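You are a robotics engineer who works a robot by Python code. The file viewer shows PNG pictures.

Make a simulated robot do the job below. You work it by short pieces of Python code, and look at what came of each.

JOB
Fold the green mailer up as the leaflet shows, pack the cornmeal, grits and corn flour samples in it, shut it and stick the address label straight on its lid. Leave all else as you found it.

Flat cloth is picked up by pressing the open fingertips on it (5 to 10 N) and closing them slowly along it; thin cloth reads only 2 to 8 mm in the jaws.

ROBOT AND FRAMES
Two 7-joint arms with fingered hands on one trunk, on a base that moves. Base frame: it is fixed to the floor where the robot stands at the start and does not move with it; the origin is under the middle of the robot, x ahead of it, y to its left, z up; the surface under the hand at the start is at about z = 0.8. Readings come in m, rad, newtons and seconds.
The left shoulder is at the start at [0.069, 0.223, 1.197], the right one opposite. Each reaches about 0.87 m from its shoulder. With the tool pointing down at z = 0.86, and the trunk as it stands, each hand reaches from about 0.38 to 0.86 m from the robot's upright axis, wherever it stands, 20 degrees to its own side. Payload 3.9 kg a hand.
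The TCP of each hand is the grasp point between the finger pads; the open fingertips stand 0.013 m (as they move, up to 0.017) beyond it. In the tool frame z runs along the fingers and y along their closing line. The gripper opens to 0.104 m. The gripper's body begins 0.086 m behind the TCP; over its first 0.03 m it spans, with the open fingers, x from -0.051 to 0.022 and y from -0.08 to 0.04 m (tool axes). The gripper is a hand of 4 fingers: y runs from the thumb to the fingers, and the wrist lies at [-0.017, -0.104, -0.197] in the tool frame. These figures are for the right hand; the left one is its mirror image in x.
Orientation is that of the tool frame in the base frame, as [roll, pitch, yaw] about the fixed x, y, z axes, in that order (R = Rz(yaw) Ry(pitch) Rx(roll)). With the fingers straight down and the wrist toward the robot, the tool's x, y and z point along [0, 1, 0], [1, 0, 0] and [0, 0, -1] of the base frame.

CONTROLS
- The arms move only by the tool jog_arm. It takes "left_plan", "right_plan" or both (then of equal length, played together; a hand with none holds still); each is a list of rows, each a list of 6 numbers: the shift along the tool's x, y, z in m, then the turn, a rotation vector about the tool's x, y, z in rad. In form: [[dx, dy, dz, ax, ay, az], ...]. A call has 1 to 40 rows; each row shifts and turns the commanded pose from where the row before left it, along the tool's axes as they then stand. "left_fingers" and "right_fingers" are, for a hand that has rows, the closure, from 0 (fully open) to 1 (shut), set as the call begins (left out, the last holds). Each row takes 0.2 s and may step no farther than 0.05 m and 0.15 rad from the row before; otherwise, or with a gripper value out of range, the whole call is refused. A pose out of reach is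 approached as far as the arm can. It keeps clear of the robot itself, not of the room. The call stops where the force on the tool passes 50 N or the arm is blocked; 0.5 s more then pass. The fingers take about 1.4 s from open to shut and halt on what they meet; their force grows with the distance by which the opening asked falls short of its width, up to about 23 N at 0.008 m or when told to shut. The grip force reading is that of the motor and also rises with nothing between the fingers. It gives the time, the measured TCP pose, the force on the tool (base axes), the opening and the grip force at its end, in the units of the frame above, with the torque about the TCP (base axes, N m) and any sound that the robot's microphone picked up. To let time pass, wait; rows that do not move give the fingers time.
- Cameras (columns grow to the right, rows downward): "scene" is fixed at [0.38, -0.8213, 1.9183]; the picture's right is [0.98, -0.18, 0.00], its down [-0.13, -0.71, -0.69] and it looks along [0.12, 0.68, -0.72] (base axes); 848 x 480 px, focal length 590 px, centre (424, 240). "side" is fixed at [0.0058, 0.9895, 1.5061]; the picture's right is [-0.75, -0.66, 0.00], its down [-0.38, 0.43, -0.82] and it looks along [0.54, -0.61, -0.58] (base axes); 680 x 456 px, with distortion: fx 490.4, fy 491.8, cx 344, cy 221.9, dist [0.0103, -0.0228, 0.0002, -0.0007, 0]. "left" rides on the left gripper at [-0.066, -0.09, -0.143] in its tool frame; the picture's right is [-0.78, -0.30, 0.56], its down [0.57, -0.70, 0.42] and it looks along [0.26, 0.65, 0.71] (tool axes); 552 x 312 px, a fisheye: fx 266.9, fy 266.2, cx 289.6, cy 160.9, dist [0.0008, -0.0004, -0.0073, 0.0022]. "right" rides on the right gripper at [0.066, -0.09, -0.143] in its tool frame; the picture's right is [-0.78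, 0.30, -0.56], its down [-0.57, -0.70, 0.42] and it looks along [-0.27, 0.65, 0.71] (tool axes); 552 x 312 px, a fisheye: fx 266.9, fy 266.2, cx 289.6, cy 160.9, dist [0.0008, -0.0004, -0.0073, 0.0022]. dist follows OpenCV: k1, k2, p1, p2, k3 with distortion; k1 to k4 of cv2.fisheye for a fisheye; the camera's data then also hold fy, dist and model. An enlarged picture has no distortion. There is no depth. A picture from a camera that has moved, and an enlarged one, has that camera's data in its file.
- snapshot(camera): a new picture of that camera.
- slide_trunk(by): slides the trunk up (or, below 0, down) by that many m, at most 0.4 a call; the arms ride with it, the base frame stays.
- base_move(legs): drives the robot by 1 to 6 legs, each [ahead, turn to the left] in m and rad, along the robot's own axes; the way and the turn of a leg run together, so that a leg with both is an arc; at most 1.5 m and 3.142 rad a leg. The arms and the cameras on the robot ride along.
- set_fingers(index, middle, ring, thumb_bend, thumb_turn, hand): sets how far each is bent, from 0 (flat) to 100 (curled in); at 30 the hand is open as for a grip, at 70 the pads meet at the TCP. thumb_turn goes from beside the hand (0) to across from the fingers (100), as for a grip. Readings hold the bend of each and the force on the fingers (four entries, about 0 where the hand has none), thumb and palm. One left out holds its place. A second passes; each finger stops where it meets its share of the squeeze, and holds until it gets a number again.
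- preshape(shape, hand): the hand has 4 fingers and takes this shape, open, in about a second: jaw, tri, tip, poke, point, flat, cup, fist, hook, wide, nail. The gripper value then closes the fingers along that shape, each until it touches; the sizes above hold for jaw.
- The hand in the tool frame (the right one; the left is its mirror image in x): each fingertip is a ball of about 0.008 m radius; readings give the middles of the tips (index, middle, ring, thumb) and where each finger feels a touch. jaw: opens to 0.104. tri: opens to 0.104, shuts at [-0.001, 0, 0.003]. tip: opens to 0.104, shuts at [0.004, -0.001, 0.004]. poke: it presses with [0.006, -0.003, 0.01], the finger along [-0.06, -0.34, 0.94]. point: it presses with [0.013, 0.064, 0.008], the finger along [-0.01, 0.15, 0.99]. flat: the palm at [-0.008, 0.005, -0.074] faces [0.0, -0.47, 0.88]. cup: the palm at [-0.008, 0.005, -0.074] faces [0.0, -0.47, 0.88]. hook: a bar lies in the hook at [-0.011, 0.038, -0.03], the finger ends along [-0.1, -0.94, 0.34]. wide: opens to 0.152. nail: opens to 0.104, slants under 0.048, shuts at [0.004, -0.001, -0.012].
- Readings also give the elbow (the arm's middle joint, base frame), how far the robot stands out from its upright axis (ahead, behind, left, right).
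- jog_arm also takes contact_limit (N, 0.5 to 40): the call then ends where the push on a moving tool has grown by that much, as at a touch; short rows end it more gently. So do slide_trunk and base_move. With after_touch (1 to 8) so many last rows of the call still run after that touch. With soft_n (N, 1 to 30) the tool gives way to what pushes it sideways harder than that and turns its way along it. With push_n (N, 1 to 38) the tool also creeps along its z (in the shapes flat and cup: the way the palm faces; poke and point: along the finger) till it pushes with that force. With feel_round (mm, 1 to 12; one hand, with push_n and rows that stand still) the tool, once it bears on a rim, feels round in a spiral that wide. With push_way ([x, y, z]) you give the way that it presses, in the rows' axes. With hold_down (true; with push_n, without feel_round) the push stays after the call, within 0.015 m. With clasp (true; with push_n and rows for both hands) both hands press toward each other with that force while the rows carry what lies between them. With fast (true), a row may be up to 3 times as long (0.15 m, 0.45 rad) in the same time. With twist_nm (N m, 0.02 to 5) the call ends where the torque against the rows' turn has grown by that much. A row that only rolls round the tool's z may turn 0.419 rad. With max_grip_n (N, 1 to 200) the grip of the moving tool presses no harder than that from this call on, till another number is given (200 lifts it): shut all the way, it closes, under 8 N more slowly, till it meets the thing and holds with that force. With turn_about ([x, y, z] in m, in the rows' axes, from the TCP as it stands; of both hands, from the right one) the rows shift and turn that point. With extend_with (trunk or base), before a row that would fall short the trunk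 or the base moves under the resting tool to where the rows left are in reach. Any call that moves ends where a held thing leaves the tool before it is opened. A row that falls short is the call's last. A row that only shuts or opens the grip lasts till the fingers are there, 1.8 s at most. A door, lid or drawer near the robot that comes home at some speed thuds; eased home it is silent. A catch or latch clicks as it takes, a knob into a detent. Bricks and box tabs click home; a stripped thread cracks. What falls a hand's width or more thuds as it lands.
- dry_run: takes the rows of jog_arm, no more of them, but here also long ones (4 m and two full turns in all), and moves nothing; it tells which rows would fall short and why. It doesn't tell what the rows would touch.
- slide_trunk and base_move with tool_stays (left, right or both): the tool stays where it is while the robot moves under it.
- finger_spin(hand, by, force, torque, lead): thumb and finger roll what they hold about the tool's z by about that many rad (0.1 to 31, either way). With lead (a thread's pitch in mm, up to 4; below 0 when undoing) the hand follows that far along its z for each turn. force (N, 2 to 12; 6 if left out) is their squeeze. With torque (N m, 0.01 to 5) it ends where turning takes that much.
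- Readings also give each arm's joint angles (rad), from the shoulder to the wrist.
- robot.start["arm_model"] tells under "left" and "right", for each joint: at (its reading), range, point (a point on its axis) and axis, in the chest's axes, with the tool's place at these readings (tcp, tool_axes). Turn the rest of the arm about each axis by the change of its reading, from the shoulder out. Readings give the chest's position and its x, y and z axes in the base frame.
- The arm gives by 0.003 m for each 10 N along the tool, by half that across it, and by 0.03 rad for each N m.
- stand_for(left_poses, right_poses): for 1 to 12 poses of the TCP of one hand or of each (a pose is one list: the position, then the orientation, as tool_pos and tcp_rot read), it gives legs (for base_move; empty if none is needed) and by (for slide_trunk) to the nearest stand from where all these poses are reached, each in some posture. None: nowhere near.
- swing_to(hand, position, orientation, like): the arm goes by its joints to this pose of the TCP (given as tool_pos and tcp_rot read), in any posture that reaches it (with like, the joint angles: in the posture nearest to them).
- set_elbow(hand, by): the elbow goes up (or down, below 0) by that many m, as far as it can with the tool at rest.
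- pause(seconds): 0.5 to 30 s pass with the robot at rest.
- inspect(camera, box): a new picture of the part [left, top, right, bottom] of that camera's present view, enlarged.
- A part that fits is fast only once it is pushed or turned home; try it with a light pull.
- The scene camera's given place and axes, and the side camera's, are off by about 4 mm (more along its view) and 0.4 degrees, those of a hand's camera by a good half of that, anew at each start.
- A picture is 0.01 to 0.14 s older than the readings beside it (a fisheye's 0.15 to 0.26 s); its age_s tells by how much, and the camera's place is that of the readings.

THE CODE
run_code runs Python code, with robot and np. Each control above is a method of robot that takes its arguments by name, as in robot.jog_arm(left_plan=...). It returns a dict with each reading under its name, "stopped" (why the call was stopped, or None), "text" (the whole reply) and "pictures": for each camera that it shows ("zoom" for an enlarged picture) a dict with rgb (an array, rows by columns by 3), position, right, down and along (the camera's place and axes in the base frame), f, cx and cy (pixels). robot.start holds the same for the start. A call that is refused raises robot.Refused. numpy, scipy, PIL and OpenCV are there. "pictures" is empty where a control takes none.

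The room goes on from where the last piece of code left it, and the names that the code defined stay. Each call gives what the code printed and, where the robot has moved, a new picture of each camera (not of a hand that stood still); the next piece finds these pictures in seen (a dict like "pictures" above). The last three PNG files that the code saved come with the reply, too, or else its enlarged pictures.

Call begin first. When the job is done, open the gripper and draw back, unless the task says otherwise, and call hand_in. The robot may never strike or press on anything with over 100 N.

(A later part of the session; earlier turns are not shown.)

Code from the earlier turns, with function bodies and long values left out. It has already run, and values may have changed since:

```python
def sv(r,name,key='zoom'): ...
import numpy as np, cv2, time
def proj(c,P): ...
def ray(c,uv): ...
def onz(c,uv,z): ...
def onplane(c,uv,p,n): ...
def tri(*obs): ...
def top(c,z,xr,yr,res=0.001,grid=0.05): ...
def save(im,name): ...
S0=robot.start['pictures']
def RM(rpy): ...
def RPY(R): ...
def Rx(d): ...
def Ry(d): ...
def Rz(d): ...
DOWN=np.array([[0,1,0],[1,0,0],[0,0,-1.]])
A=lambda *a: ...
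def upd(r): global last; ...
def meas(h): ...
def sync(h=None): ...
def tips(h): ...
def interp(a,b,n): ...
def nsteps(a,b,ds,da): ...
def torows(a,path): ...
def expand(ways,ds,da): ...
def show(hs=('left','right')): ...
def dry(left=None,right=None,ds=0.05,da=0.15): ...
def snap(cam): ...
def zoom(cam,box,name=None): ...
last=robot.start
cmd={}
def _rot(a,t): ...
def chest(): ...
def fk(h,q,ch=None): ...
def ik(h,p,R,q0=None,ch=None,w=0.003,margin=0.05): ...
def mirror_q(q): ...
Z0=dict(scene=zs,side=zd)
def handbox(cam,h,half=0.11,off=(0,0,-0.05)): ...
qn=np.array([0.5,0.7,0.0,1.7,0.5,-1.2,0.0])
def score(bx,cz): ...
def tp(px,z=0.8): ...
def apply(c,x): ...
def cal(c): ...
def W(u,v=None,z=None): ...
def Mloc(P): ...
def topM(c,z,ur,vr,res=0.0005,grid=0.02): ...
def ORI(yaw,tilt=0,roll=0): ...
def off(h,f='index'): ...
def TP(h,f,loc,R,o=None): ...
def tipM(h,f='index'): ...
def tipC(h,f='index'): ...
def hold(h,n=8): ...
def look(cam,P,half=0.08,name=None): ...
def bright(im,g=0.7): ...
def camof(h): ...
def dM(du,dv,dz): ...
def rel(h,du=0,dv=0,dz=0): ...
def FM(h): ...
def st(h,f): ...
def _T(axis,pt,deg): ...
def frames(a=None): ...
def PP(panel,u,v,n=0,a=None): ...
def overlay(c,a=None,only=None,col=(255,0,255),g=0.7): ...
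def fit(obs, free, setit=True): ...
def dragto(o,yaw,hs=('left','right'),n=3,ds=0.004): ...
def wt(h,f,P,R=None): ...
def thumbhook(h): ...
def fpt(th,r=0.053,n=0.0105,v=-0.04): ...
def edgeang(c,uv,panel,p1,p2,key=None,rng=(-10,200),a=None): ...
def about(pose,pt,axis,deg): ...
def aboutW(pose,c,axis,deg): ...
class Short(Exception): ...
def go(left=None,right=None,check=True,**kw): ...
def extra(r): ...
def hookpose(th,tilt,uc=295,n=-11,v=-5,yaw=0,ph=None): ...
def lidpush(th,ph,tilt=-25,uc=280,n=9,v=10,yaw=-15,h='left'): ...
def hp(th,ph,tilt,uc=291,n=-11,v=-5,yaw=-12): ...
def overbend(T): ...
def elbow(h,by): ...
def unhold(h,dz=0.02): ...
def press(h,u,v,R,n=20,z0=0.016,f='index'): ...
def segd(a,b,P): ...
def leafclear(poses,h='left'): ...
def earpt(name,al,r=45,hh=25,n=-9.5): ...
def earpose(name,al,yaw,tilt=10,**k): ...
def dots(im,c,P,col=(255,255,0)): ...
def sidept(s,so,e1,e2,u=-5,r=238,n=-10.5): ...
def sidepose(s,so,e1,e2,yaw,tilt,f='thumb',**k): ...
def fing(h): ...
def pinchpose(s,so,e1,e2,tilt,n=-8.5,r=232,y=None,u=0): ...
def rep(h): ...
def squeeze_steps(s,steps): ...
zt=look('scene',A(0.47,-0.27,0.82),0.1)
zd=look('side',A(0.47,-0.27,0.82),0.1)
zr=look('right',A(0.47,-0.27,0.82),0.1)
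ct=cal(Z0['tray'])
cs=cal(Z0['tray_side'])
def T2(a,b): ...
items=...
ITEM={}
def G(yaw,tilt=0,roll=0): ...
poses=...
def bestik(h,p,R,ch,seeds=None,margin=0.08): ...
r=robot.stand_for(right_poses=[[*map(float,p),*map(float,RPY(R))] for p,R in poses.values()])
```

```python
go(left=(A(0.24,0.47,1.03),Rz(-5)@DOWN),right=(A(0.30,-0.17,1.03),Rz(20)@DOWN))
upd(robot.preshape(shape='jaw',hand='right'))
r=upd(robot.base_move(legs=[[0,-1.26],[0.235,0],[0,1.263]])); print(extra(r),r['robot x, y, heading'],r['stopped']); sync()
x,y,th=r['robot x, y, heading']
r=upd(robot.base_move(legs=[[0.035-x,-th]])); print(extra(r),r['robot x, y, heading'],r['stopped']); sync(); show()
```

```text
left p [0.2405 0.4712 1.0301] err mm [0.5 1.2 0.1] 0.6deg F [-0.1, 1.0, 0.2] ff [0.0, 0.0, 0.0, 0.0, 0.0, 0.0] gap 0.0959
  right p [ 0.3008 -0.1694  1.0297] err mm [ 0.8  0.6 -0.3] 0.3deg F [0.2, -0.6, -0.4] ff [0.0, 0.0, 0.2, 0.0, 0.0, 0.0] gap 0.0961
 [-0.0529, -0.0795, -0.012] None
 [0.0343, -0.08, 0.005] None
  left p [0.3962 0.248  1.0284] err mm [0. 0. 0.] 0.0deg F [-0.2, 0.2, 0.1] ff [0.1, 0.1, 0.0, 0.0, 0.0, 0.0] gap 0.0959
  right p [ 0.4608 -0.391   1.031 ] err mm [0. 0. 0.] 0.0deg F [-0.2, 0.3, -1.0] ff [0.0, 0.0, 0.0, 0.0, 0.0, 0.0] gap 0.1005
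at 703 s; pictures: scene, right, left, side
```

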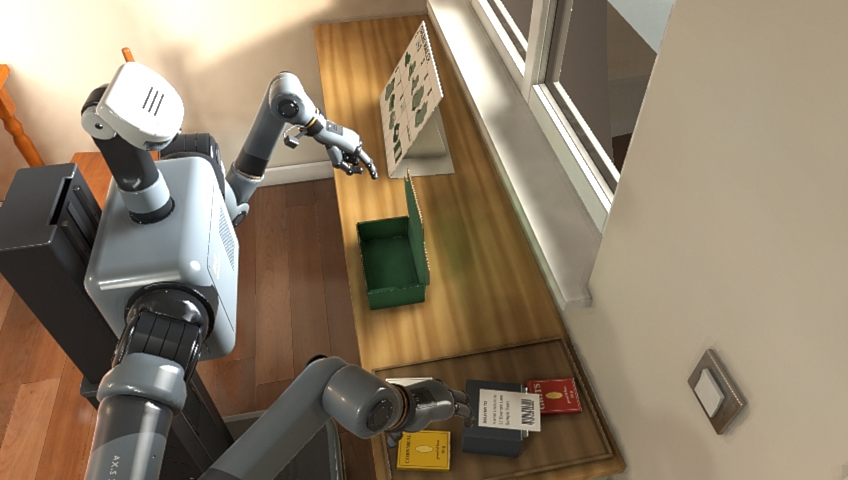

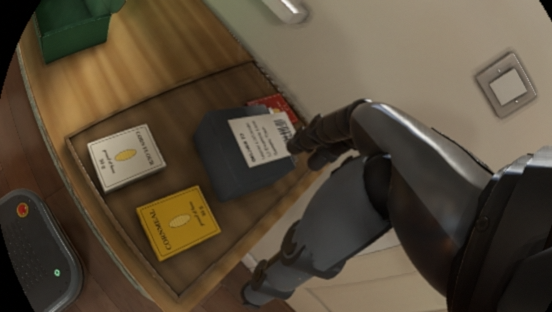

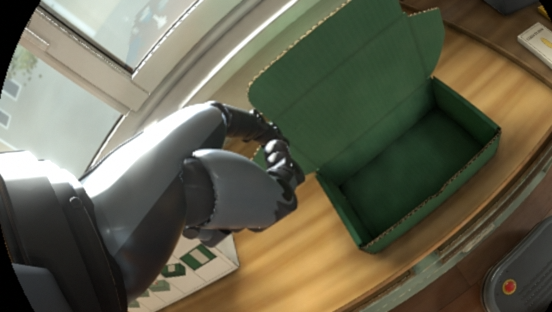

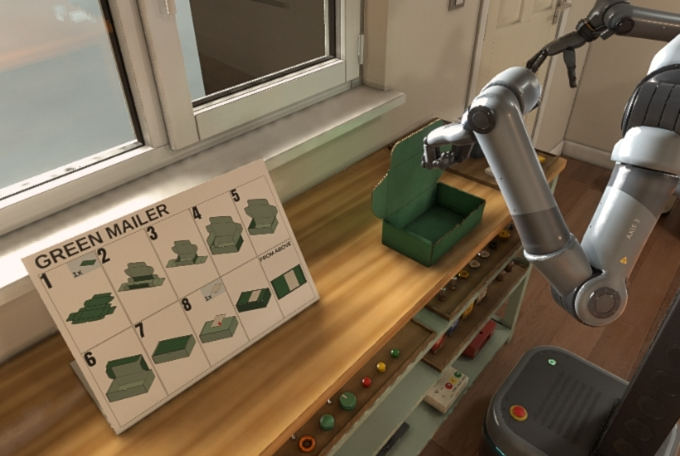

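```python
go(left=(A(0.40,0.40,1.0),Rz(-15)@DOWN))
def cartonpose(k,z,back=0.016,yaw=None):
    c,yw=ITEM[k]; yw=yw if yaw is None else yaw; d=Rz(yw)@A(1,0,0)
    return (A(c[0],c[1],z)-back*d,G(90+yw))
def box3(im,c,cen,yaw,L=0.098,Wd=0.074,H=0.014,col=(0,255,255)):
    for dz in (0,-H):
        Pq=[np.array(cen)+Rz(yaw)@A(sx*L/2,sy*Wd/2,dz) for sx,sy in((1,1),(1,-1),(-1,-1),(-1,1))]
        for i in range(4):
            for t in np.linspace(0,1,15):
                u=proj(cal(c),Pq[i]+(Pq[(i+1)%4]-Pq[i])*t); cv2.circle(im,(int(round(u[0])),int(round(u[1]))),1,col,-1)
    return im
ITEM['meal']=(A(0.467,-0.339,0.818),-13.3); ITEM['flour']=(A(0.4585,-0.219,0.818),-9.3); ITEM['grits']=(A(0.749,-0.2775,0.818),-8.3)
go(right=cartonpose('meal',0.93),rf=0.03); go(right=cartonpose('meal',0.85))
print(last['right_fingertips'],last['right_joint angles'])
zr=look('right',ITEM['meal'][0],0.08); save(box3(bright(zr['rgb']),zr,*ITEM['meal']),'a.png')
```

```text
left p [0.402  0.3991 0.9985] err mm [ 2.  -0.9 -1.5] 0.2deg F [-0.1, -0.3, -0.8] ff [0.0, 0.0, 0.2, 0.0, 0.0, 0.1] gap 0.0959
  right p [ 0.453  -0.3366  0.9286] err mm [ 1.6 -1.3 -1.4] 0.4deg F [0.0, 1.1, -0.3] ff [0.0, 0.0, 0.0, 0.1, 0.0, 0.1] gap 0.0975
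  right p [ 0.4505 -0.3345  0.8488] err mm [-0.9  0.8 -1.2] 0.3deg F [-0.1, -0.5, 0.5] ff [0.0, 0.0, 0.1, 0.0, 0.0, 0.0] gap 0.0975
[[0.0116, 0.0582, 0.0039], [-0.011, 0.0572, 0.0044], [-0.0347, 0.058, 0.001], [-0.0011, -0.0598, 0.0006]] [-0.031, 1.33, -0.281, 2.187, 1.663, -0.991, -0.845]
at 709 s; pictures: scene, right, left, side, a.png
```

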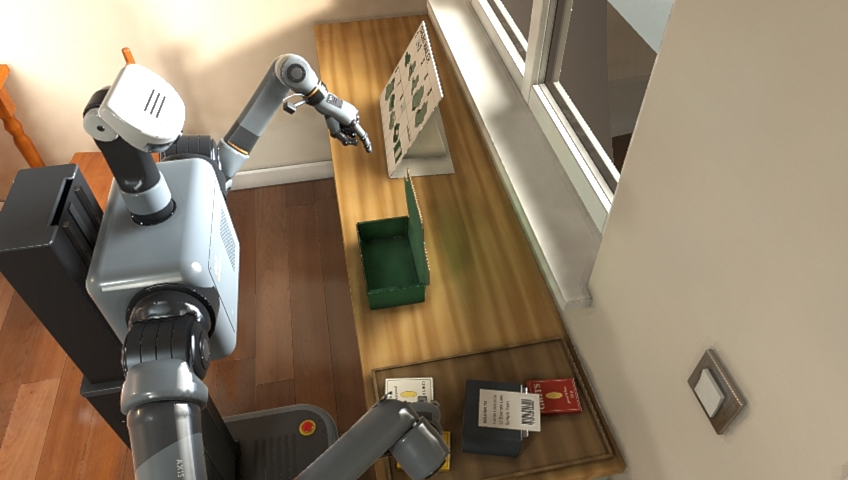

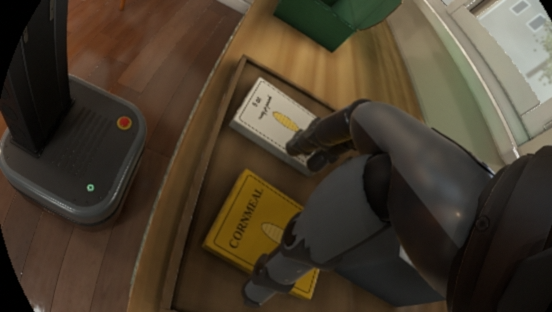

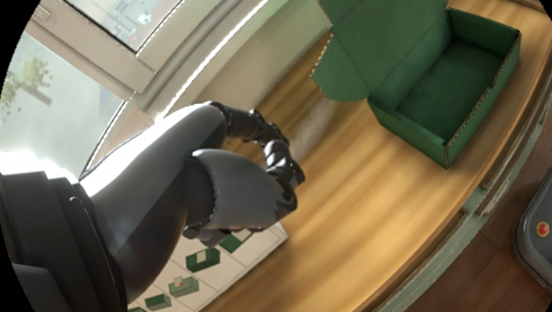

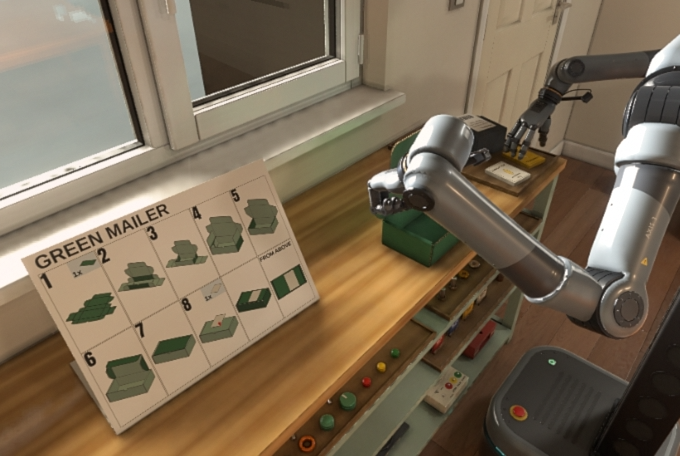

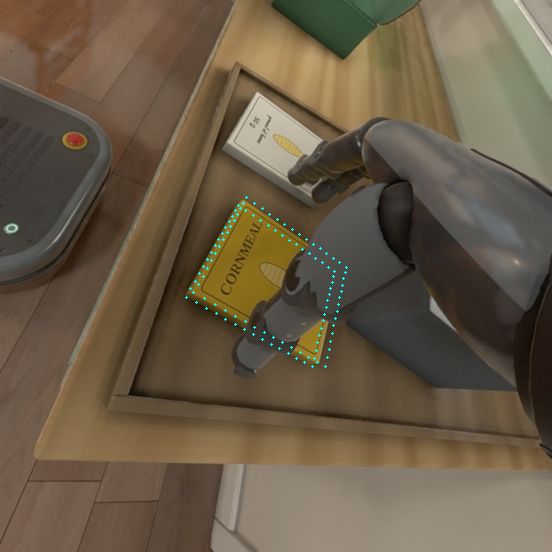

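```python
def pick(k,back=0.016):
    go(right=cartonpose(k,0.828,back),rf=0.13,ds=0.008,quiet=True,hold=2)
    r=go(right=cartonpose(k,0.812,back),ds=0.0015,contact_limit=1.5,quiet=True); print('down',meas('right')[0],r['stopped'],last['right_finger forces'],last.get('right_touch'))
    go(right=(cmd['right'][0]+A(0,0,0.0015),cmd['right'][1]),quiet=True,free=False)
    z0=cmd['right'][0][2]
    go(right=(None,None),rf=1.0,max_grip_n=9,hold=6,free=False); print(last['right_fingertips'],last.get('right_touch'))
    go(right=(cmd['right'][0]+A(0,0,0.02),cmd['right'][1]),ds=0.005,free=False,hold=2); print(last.get('right_touch'))
    return z0
z0=pick('meal')
zr=look('right',meas('right')[0],0.07); save(bright(zr['rgb']),'a.png')
zd=look('side',meas('right')[0],0.08); save(bright(zd['rgb']),'b.png')
```

```text
down [ 0.4515 -0.3357  0.8214] stopped in row 7 (right hand): the force on the tool changed by as much as was asked; the commanded pose now lies on the row's line, as far along as the tool got [0.0, 0.5, 0.0, 0.0, 0.0, 0.0] [None, [-0.0119, 0.0556, 0.013], None, None]
  right p [ 0.451  -0.3363  0.8233] err mm [-0.5 -0.6  0.4] 0.6deg F [0.7, -0.5, 0.4] ff [4.6, 1.2, 1.0, 0.1, 6.7, 0.0] gap 0.0744
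[[0.0102, 0.0397, 0.0039], [-0.0109, 0.0409, 0.0042], [-0.0337, 0.0395, -0.0002], [0.0004, -0.0469, 0.0041]] [[0.0104, 0.0339, 0.0037], [-0.0107, 0.0336, 0.004], [-0.0334, 0.0347, 0.0031], [-0.0006, -0.0408, 0.0033]]
  right p [ 0.451  -0.3359  0.8423] err mm [-0.5 -0.2 -0.6] 0.6deg F [-0.6, -0.1, -0.7] ff [4.9, 1.0, 0.6, 0.0, 6.6, 0.0] gap 0.0744
[[0.0093, 0.0344, 0.0041], [-0.0109, 0.0343, 0.0042], [-0.0329, 0.034, 0.0043], [0.0008, -0.0414, 0.0026]]
at 716 s; pictures: scene, right, side, a.png, b.png
```

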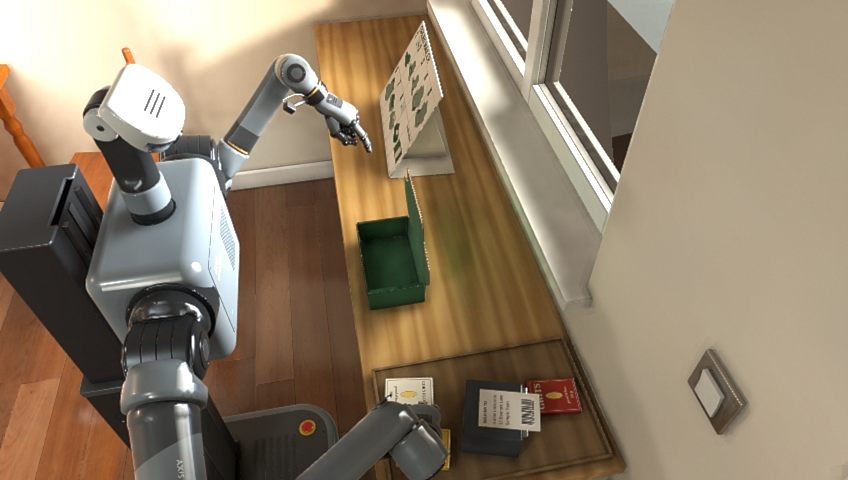

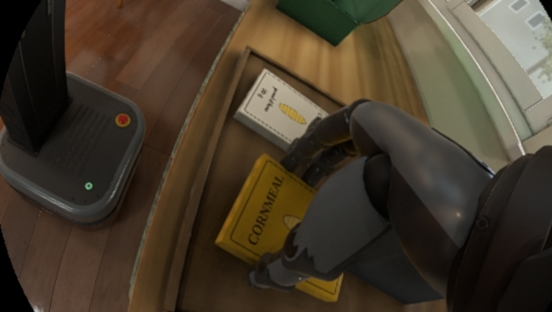

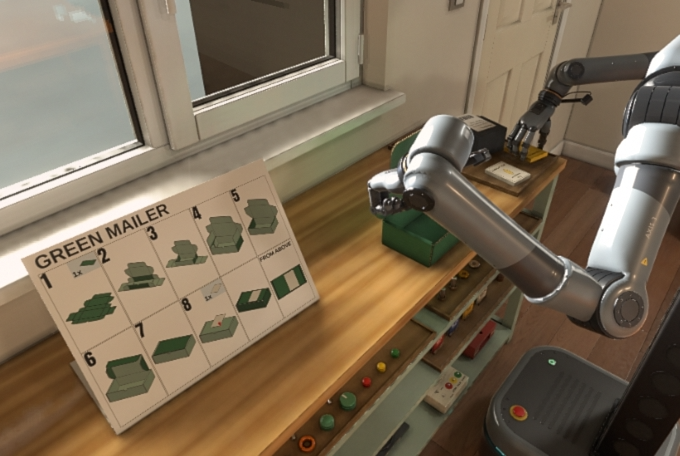

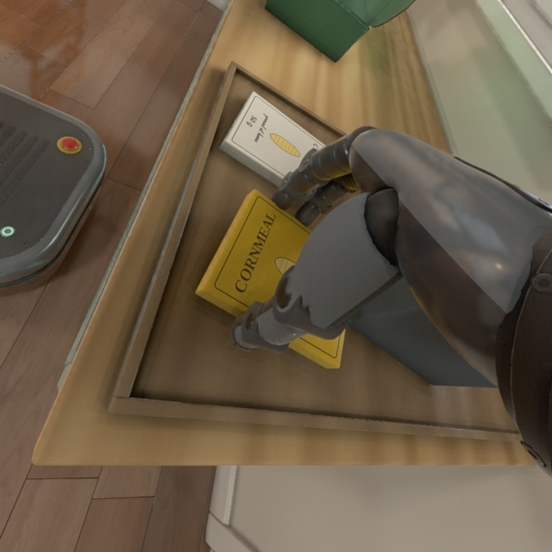

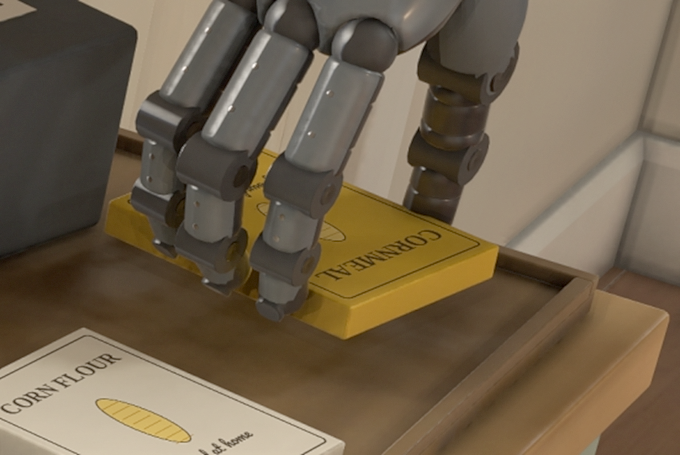

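```python
def boxpose(z,u=0.008,v=0.0,back=0.016,yoff=0.0):
    R=ORI(90); return (W(A(u,v,z))-R@A(-back,yoff,0),R)
go(right=[(cmd['right'][0]*A(1,1,0)+A(0,0,0.915),cmd['right'][1]),boxpose(0.115,yoff=-0.0035)],ds=0.02,da=0.06)
zl=look('left',W(0,0,0.05),0.12); p,R=meas('right'); save(box3(overlay(zl,only=['base','stL','stR','front','back']),zl,p+R@A(-0.016,-0.0035,0.001),0),'a.png')
zr=look('right',W(0,0,0.05),0.09); save(box3(overlay(zr,only=['base','stL','stR','front','back']),zr,p+R@A(-0.016,-0.0035,0.001),0),'b.png')
```

```text
right p [0.4627 0.1397 0.9136] err mm [ 1.7  0.2 -1.4] 0.4deg F [0.1, 0.2, -0.5] ff [4.8, 1.2, 0.4, 0.0, 6.4, 0.0] gap 0.0746
at 722 s; pictures: scene, right, side, a.png, b.png
```

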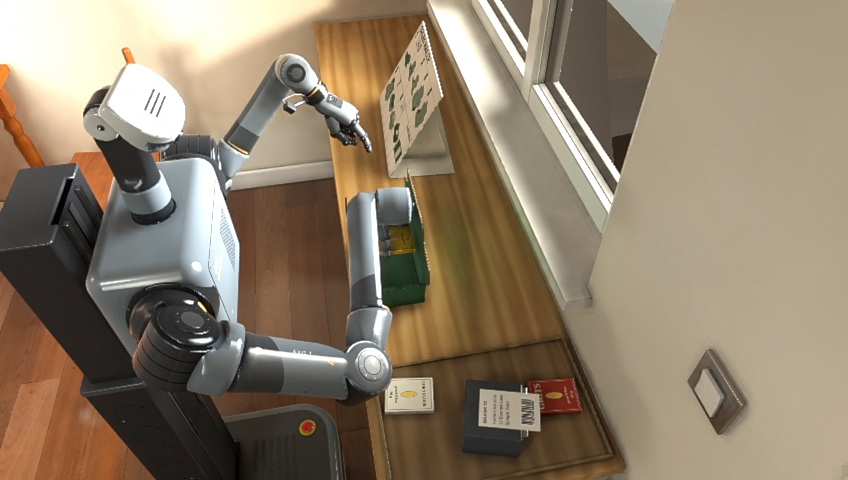

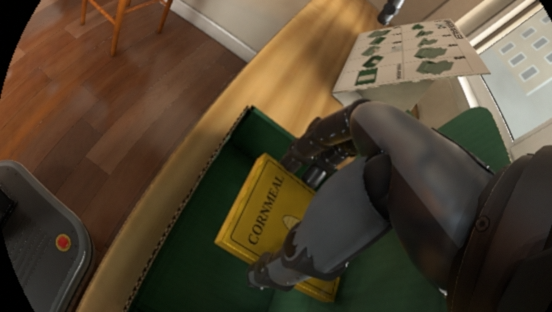

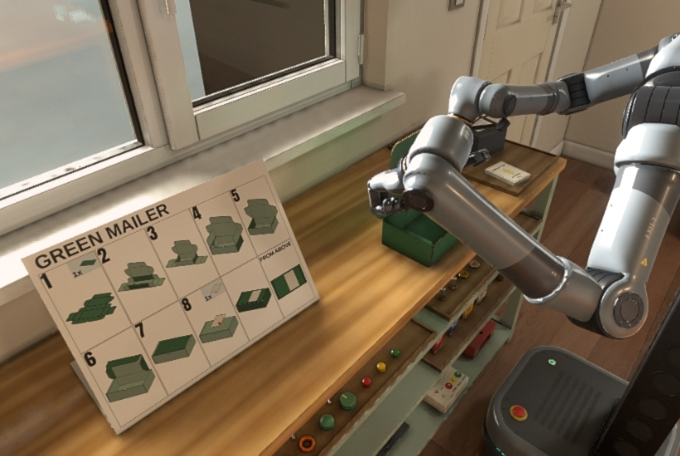

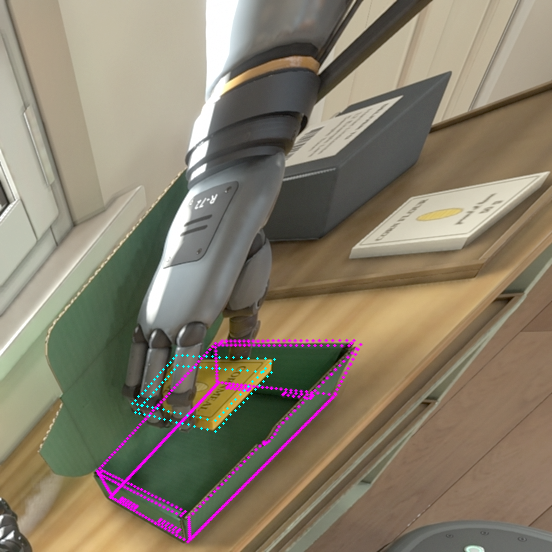

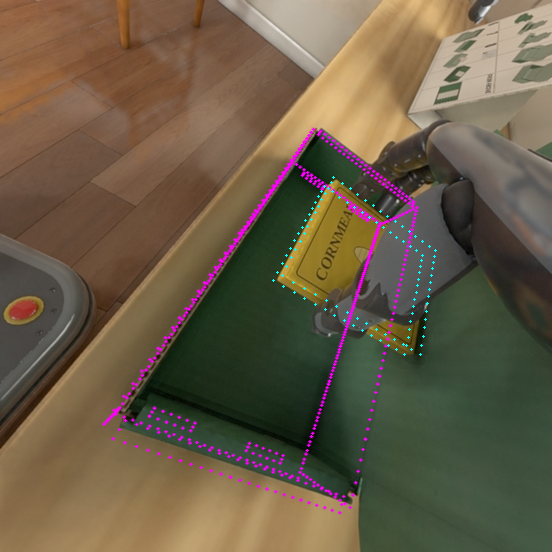

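```python
import inspect as _i
go(right=boxpose(0.035,yoff=-0.0035),ds=0.01,free=False,contact_limit=4,hold=1); print(last['stopped'])
r=go(right=boxpose(0.012,yoff=-0.0035),ds=0.0015,contact_limit=2.0,free=False); print(r['stopped'],meas('right')[0],last.get('right_touch'))
z=look('left',W(0,0,0.02),0.12,'a.png')
```

```text
right p [0.4634 0.1392 0.8334] err mm [ 2.4 -0.3 -1.6] 0.3deg F [0.2, 0.0, -0.1] ff [4.9, 1.2, 0.4, 0.0, 6.4, 0.0] gap 0.0746
None
  > stopped in row 14 (right hand): the force on the tool changed by as much as was asked; the commanded pose now lies on the row's line, as far along as the tool got
  STOP stopped in row 14 (right hand): the force on the tool changed by as much as was asked; the commanded pose now lies on the row's line, as far along as the tool got
  right p [0.4633 0.1397 0.8193] err mm [0. 0. 0.] 0.0deg F [-0.2, -0.2, 1.1] ff [4.7, 1.0, 1.5, 0.0, 6.8, 0.0] gap 0.0746
stopped in row 14 (right hand): the force on the tool changed by as much as was asked; the commanded pose now lies on the row's line, as far along as the tool got [0.4633 0.1397 0.8193] [[0.0095, 0.0335, 0.0041], [-0.0111, 0.0335, 0.0044], [-0.0326, 0.0336, 0.0028], [0.0011, -0.041, 0.0027]]
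at 729 s; pictures: scene, right, side, a.png
```

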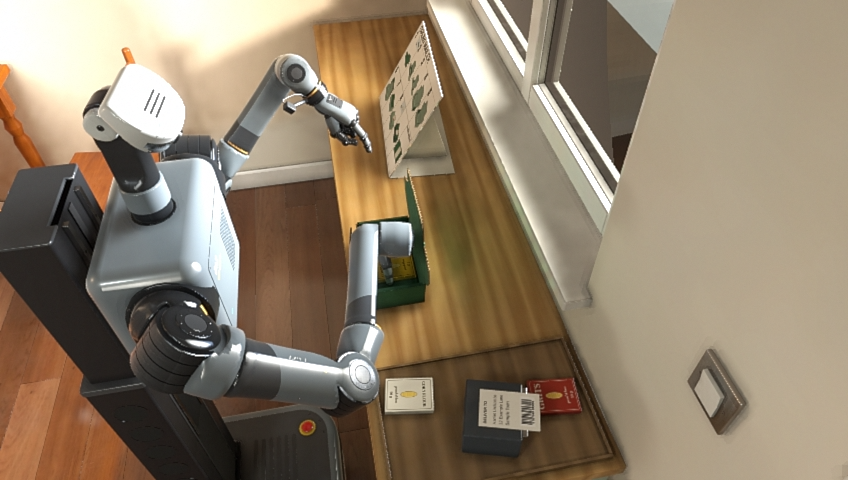

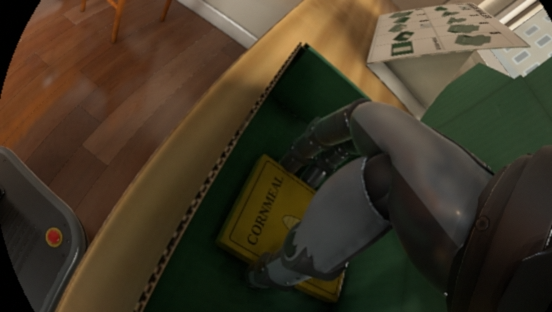

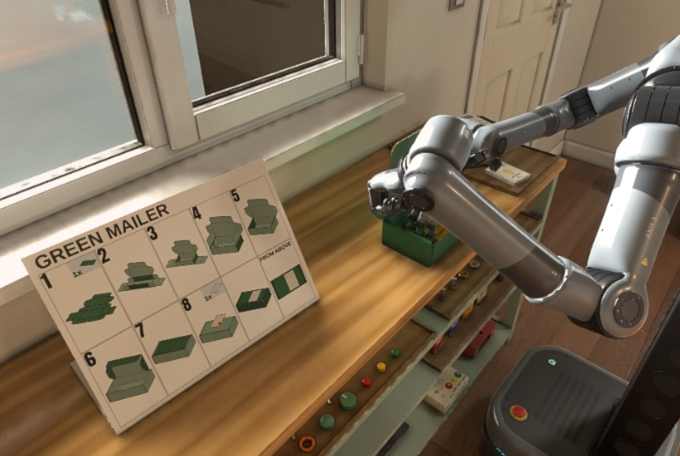

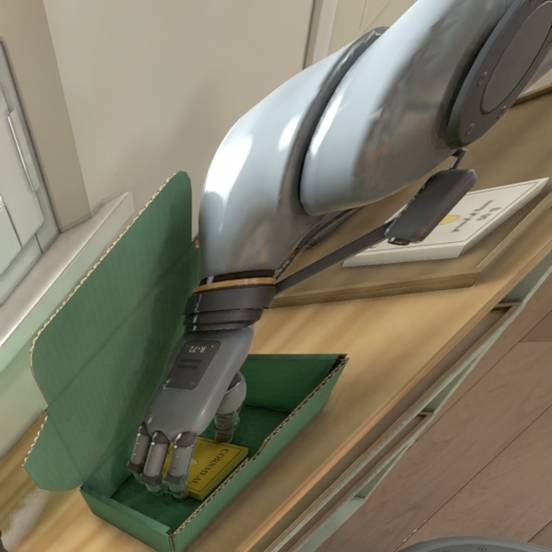

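```python
go(right=(None,None),rf=0.13,hold=6,free=False); print(last.get('right_touch'))
go(right=boxpose(0.13,yoff=-0.0035),ds=0.012,free=False)
go(right=(A(0.46,-0.03,0.95),G(86)),ds=0.03)
z=look('left',W(0,0,0.02),0.12,'a.png')
z=look('scene',W(0,0,0.02),0.12); im=bright(z['rgb']).copy(); box3(im,z,W(0.008,0,0.018),0); save(im,'b.png')
```

```text
right p [0.4633 0.1397 0.819 ] err mm [ 0.   0.  -0.3] 0.2deg F [0.6, -0.5, 0.3] ff [0.1, 0.0, 0.0, 0.0, 0.0, 0.1] gap 0.0911
None
  right p [0.4613 0.1389 0.9292] err mm [ 0.3 -0.6 -0.8] 0.2deg F [1.3, 0.3, -0.1] ff [0.0, 0.0, 0.0, 0.0, 0.0, 0.1] gap 0.0911
  right p [ 0.4603 -0.0296  0.948 ] err mm [ 0.3  0.4 -2. ] 0.3deg F [0.0, 0.9, -0.3] ff [0.1, 0.1, 0.1, 0.1, 0.1, 0.1] gap 0.0911
at 735 s; pictures: scene, right, side, a.png, b.png
```

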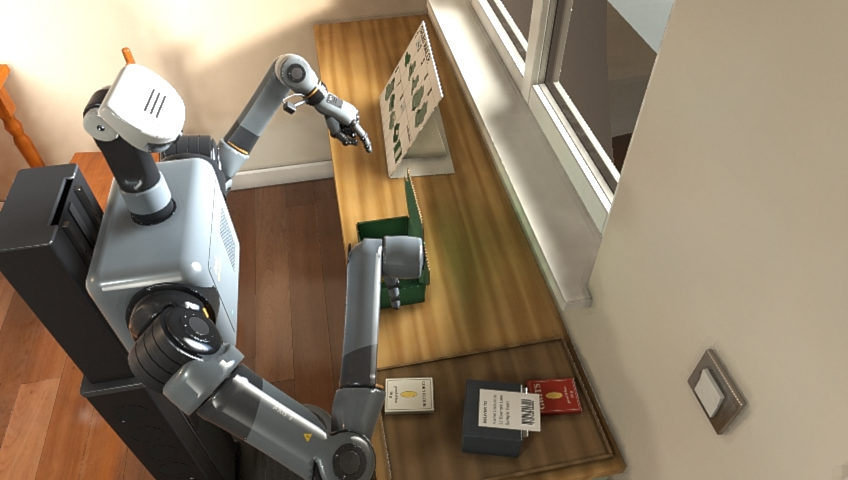

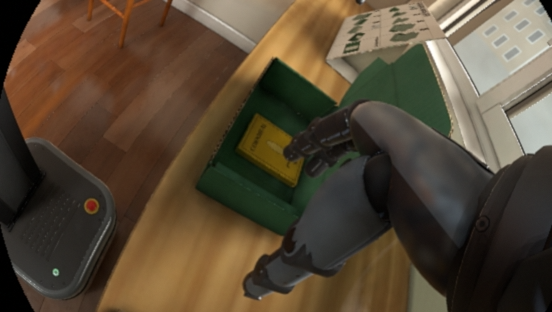

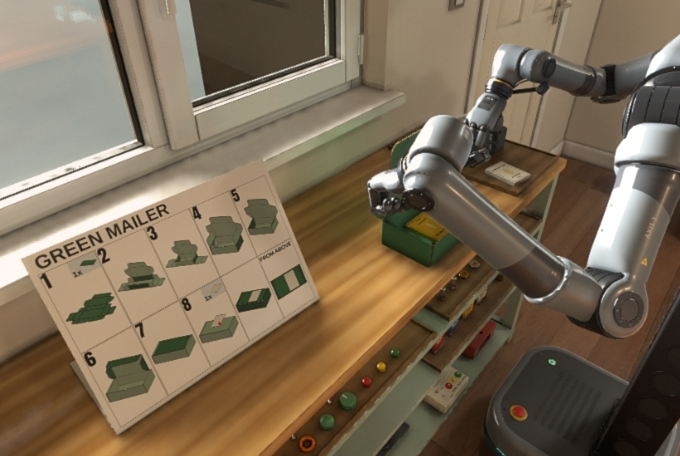

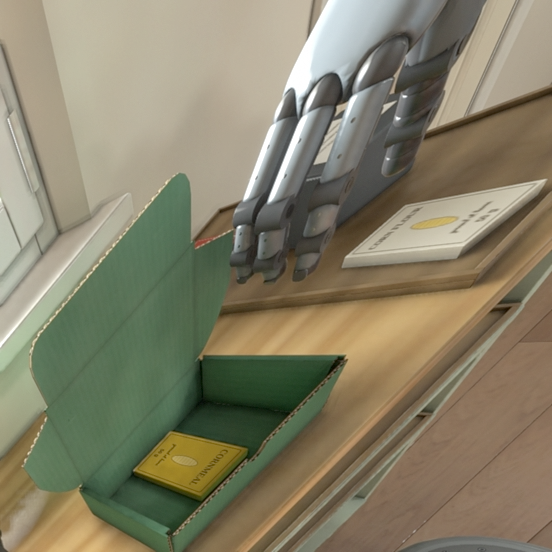

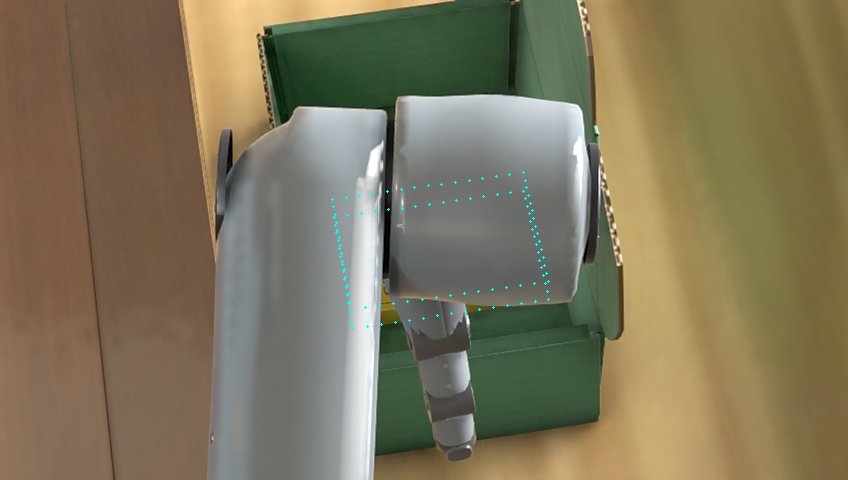

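```python
c=cal(S0['scene'])
for px in [(710,350),(746,392),(720,433),(687,385)]:
    d=ray(c,px) 
    d=d[1] if isinstance(d,tuple) else d
    t=(0.835-c['position'][0])/d[0]; print(px,np.round(c['position']+t*d,3))
p,R=cartonpose('grits',0.823,0.003)
print(p,'wrist',p+R@A(-0.017,-0.104,-0.197),'cam',p+R@A(0.066,-0.09,-0.143))
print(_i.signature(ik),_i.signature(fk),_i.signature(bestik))
z=look('scene',A(0.70,-0.29,0.83),0.11); im=bright(z['rgb']).copy(); box3(im,z,ITEM['grits'][0],ITEM['grits'][1]); save(im,'b.png')
```

```text
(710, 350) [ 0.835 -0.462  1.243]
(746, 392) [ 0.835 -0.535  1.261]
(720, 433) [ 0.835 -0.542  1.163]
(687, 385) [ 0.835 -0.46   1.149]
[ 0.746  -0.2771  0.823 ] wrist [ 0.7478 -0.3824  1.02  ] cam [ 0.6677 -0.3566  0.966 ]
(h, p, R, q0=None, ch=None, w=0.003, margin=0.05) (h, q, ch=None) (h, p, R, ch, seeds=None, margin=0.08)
at 735 s; pictures: b.png
```

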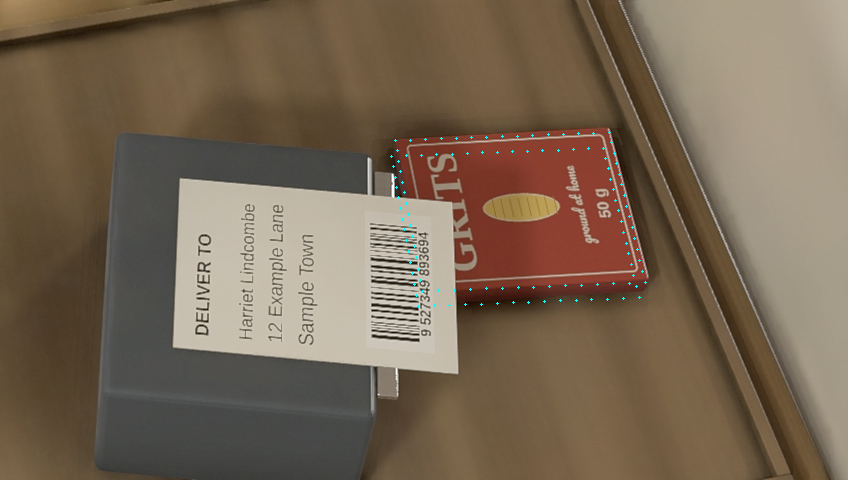

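```python
go(right=(A(0.52,-0.16,0.97),G(84)),ds=0.03,rf=0.03)
r=robot.slide_trunk(by=-0.10,tool_stays='both'); upd(r); print(r['stopped'],extra(r)); sync('left'); sync('right')
print(last['chest position'],last['left_elbow'],last['right_elbow'],meas('left')[0],meas('right')[0])
print(dry(right=[cartonpose('grits',0.94,0.003),cartonpose('grits',0.82,0.003)]))
```

```text
right p [ 0.5213 -0.1607  0.9698] err mm [ 1.3 -0.7 -0.2] 0.3deg F [-0.4, 0.7, 0.3] ff [0.1, 0.1, 0.0, 0.1, 0.1, 0.1] gap 0.0943
None 
[0.0355, -0.0793, 1.1006] [0.103, 0.3789, 0.9285] [0.3111, -0.5017, 1.0175] [0.4022 0.4002 0.9988] [ 0.5216 -0.1607  0.9702]
every row is in reach
right fingertips at the last pose, as now bent (base frame): [[0.741, -0.217, 0.817], [0.764, -0.22, 0.816], [0.788, -0.224, 0.82], [0.736, -0.335, 0.818]]
at 740 s; pictures: scene, right, side
```

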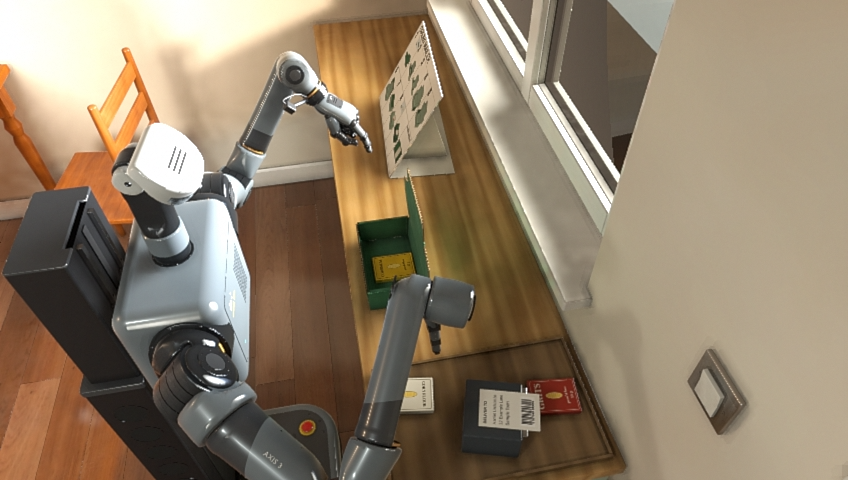

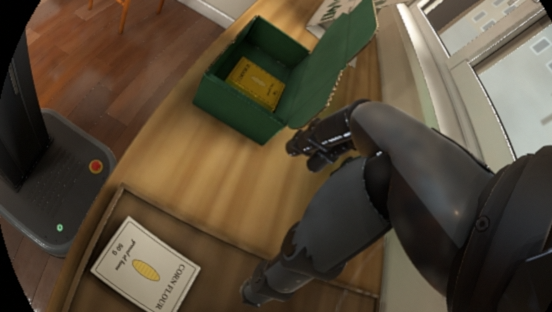

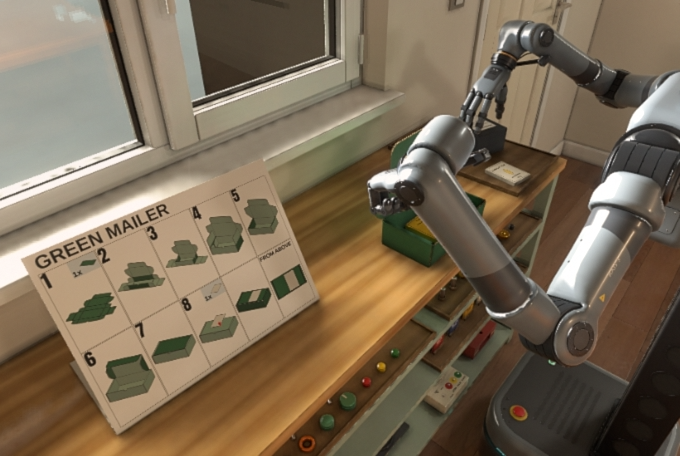

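```python
go(right=[(A(0.66,-0.27,0.95),G(82)),cartonpose('grits',0.92,0.003)],ds=0.02,contact_limit=6); print(last['stopped'],last['right_elbow'])
go(right=cartonpose('grits',0.86,0.003),ds=0.01,contact_limit=3,hold=2); print(last['stopped'],last['right_elbow'],last.get('right_touch'))
z=look('right',A(*ITEM['grits'][0]),0.09); im=bright(z['rgb']).copy(); box3(im,z,ITEM['grits'][0],ITEM['grits'][1]); save(im,'b.png')
```

```text
right p [ 0.7457 -0.2772  0.9201] err mm [-0.3 -0.1  0.1] 0.4deg F [-0.4, -0.2, -0.8] ff [0.0, 0.0, 0.0, 0.1, 0.0, 0.0] gap 0.0943
None [0.3937, -0.3916, 1.0732]
  right p [ 0.7444 -0.277   0.8594] err mm [-1.6  0.1 -0.6] 0.4deg F [-0.9, -0.4, 0.5] ff [0.0, 0.0, 0.0, 0.0, 0.1, 0.0] gap 0.0943
None [0.3927, -0.3858, 1.0471] None
at 758 s; pictures: scene, right, side, b.png
```

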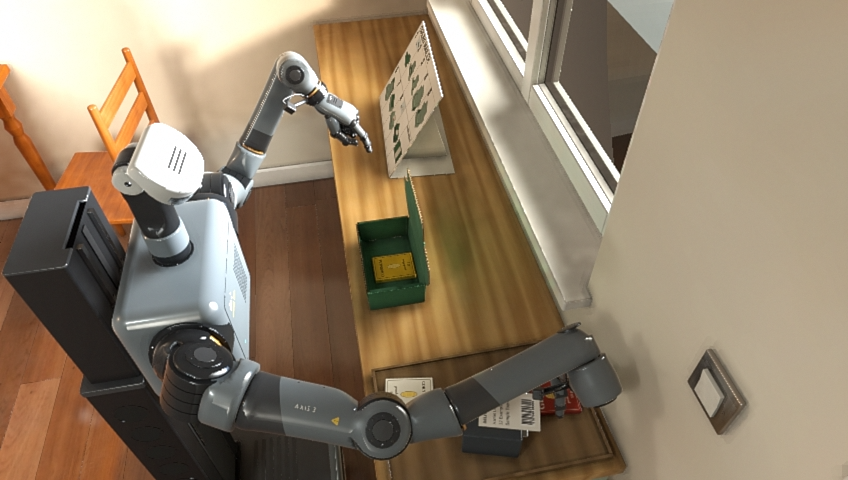

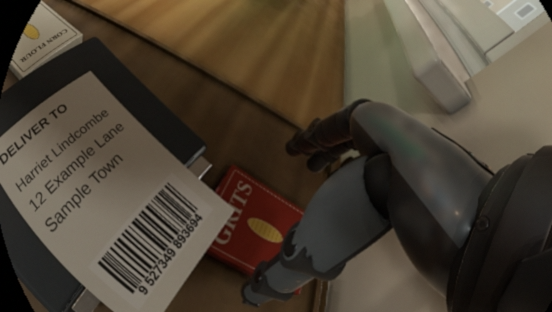

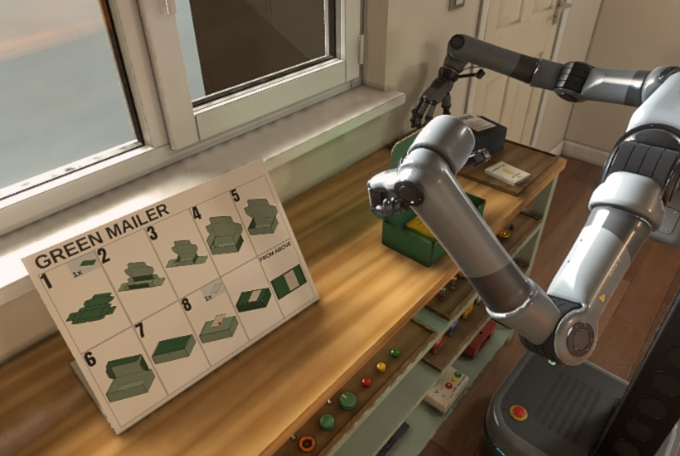

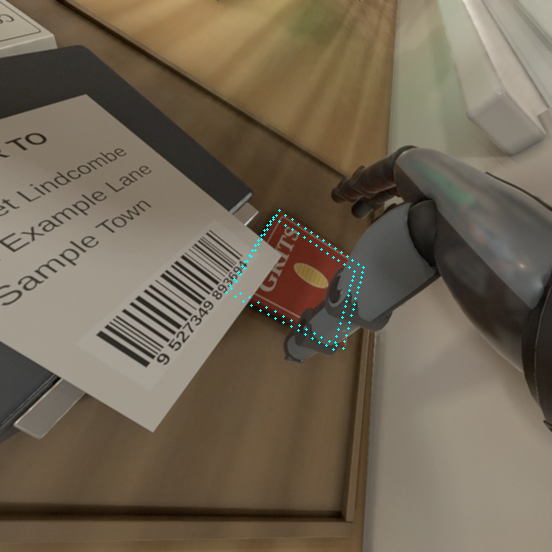

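```python
ZL1=z
z0=pick('grits',0.003)
z=look('right',A(*ITEM['grits'][0])+A(0,0,0.02),0.09); save(bright(z['rgb']),'b.png')
```

```text
down [ 0.7453 -0.2754  0.8206] stopped in row 7 (right hand): the force on the tool changed by as much as was asked; the commanded pose now lies on the row's line, as far along as the tool got [0.0, 0.6, 0.1, 0.0, 0.0, 0.1] [None, [-0.0114, 0.0556, 0.0124], None, None]
  right p [ 0.7459 -0.2769  0.8209] err mm [ 0.6 -1.5 -1.2] 0.3deg F [-0.7, -0.2, 0.2] ff [4.6, 2.5, 1.0, 0.0, 8.0, 0.0] gap 0.0726
[[0.011, 0.0417, 0.004], [-0.0109, 0.0433, 0.0043], [-0.033, 0.0428, -0.0006], [-0.0002, -0.0445, 0.0028]] [[0.0118, 0.0367, 0.0035], [-0.0111, 0.0365, 0.004], [-0.033, 0.0368, 0.0012], [0.0, -0.0382, 0.0024]]
  right p [ 0.7447 -0.2775  0.8418] err mm [-0.6 -2.1 -0.3] 0.2deg F [-0.3, -0.2, -0.3] ff [4.6, 2.5, 0.9, 0.0, 8.0, 0.0] gap 0.0727
[[0.0107, 0.0366, 0.0043], [-0.0116, 0.0367, 0.0042], [-0.0324, 0.0373, 0.0018], [0.0004, -0.0381, 0.0033]]
at 768 s; pictures: scene, right, side, b.png
```

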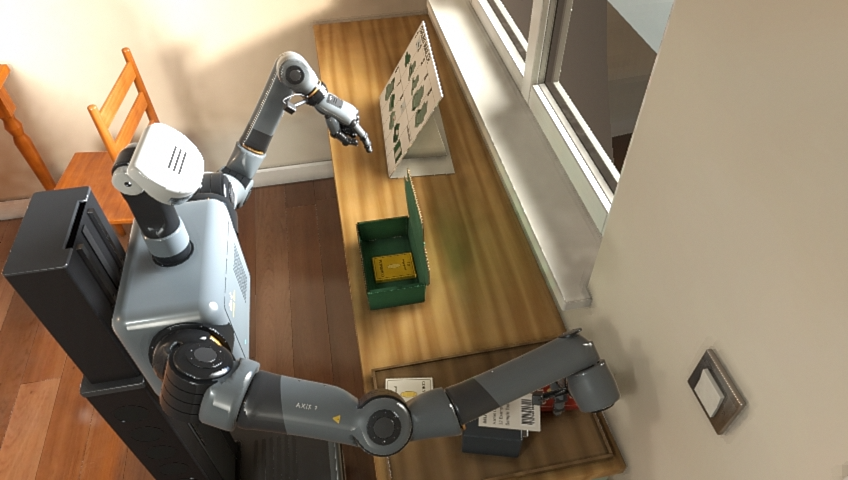

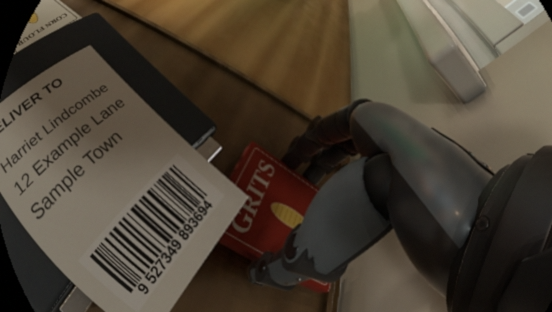

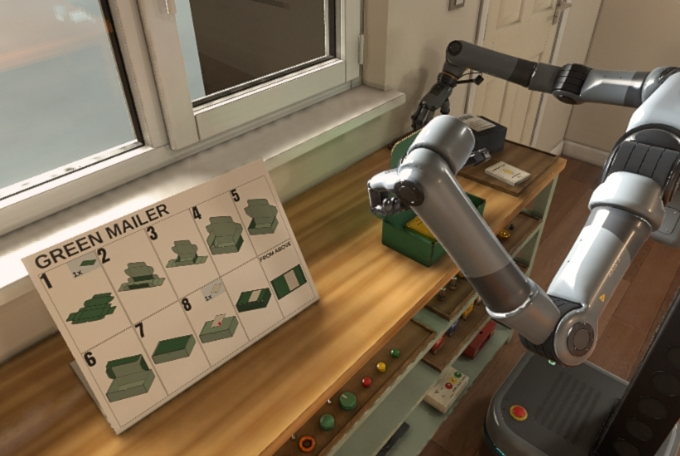

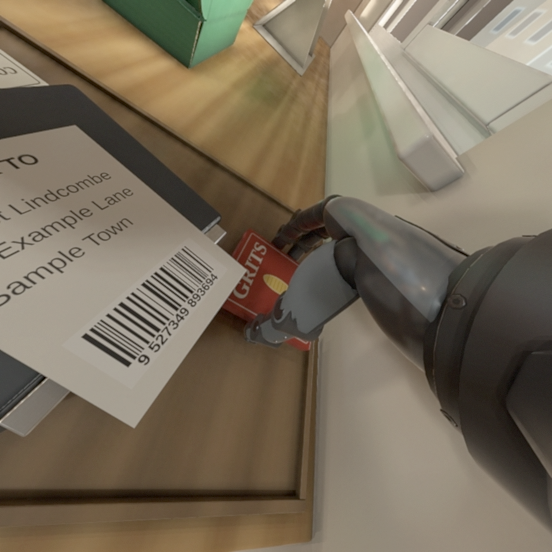

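```python
ZL2=z
R=cmd['right'][1]; p=cmd['right'][0].copy()
go(right=(p+A(0.008,0.018,0),R),ds=0.006,free=False,contact_limit=3); print(last['stopped'])
go(right=(A(p[0]+0.008,p[1]+0.018,0.925),R),ds=0.008,free=False,contact_limit=3); print(last['stopped'],last.get('right_touch'))
go(right=[(A(0.66,-0.24,0.945),R),(A(0.50,-0.12,0.945),G(87))],ds=0.02,free=False)
z=look('right',meas('right')[0],0.09); save(bright(z['rgb']),'b.png')
```

```text
right p [ 0.7527 -0.2577  0.8408] err mm [-0.6 -0.3 -1.3] 0.2deg F [0.2, 0.1, -1.0] ff [4.6, 2.3, 0.9, 0.1, 8.0, 0.0] gap 0.0727
None
  right p [ 0.7532 -0.2569  0.9235] err mm [-0.1  0.5 -1.5] 0.2deg F [-0.2, 0.1, -1.3] ff [4.6, 2.4, 1.0, 0.1, 8.0, 0.0] gap 0.0727
None [[0.0109, 0.0357, 0.0042], [-0.0107, 0.0373, 0.0037], [-0.0332, 0.0379, 0.0023], [0.0003, -0.0382, 0.0036]]
  right p [ 0.4991 -0.121   0.9433] err mm [-0.9 -1.  -1.7] 0.4deg F [0.8, 0.0, -1.3] ff [4.4, 2.4, 0.9, 0.0, 7.6, 0.0] gap 0.0712
at 776 s; pictures: scene, right, side, b.png
```

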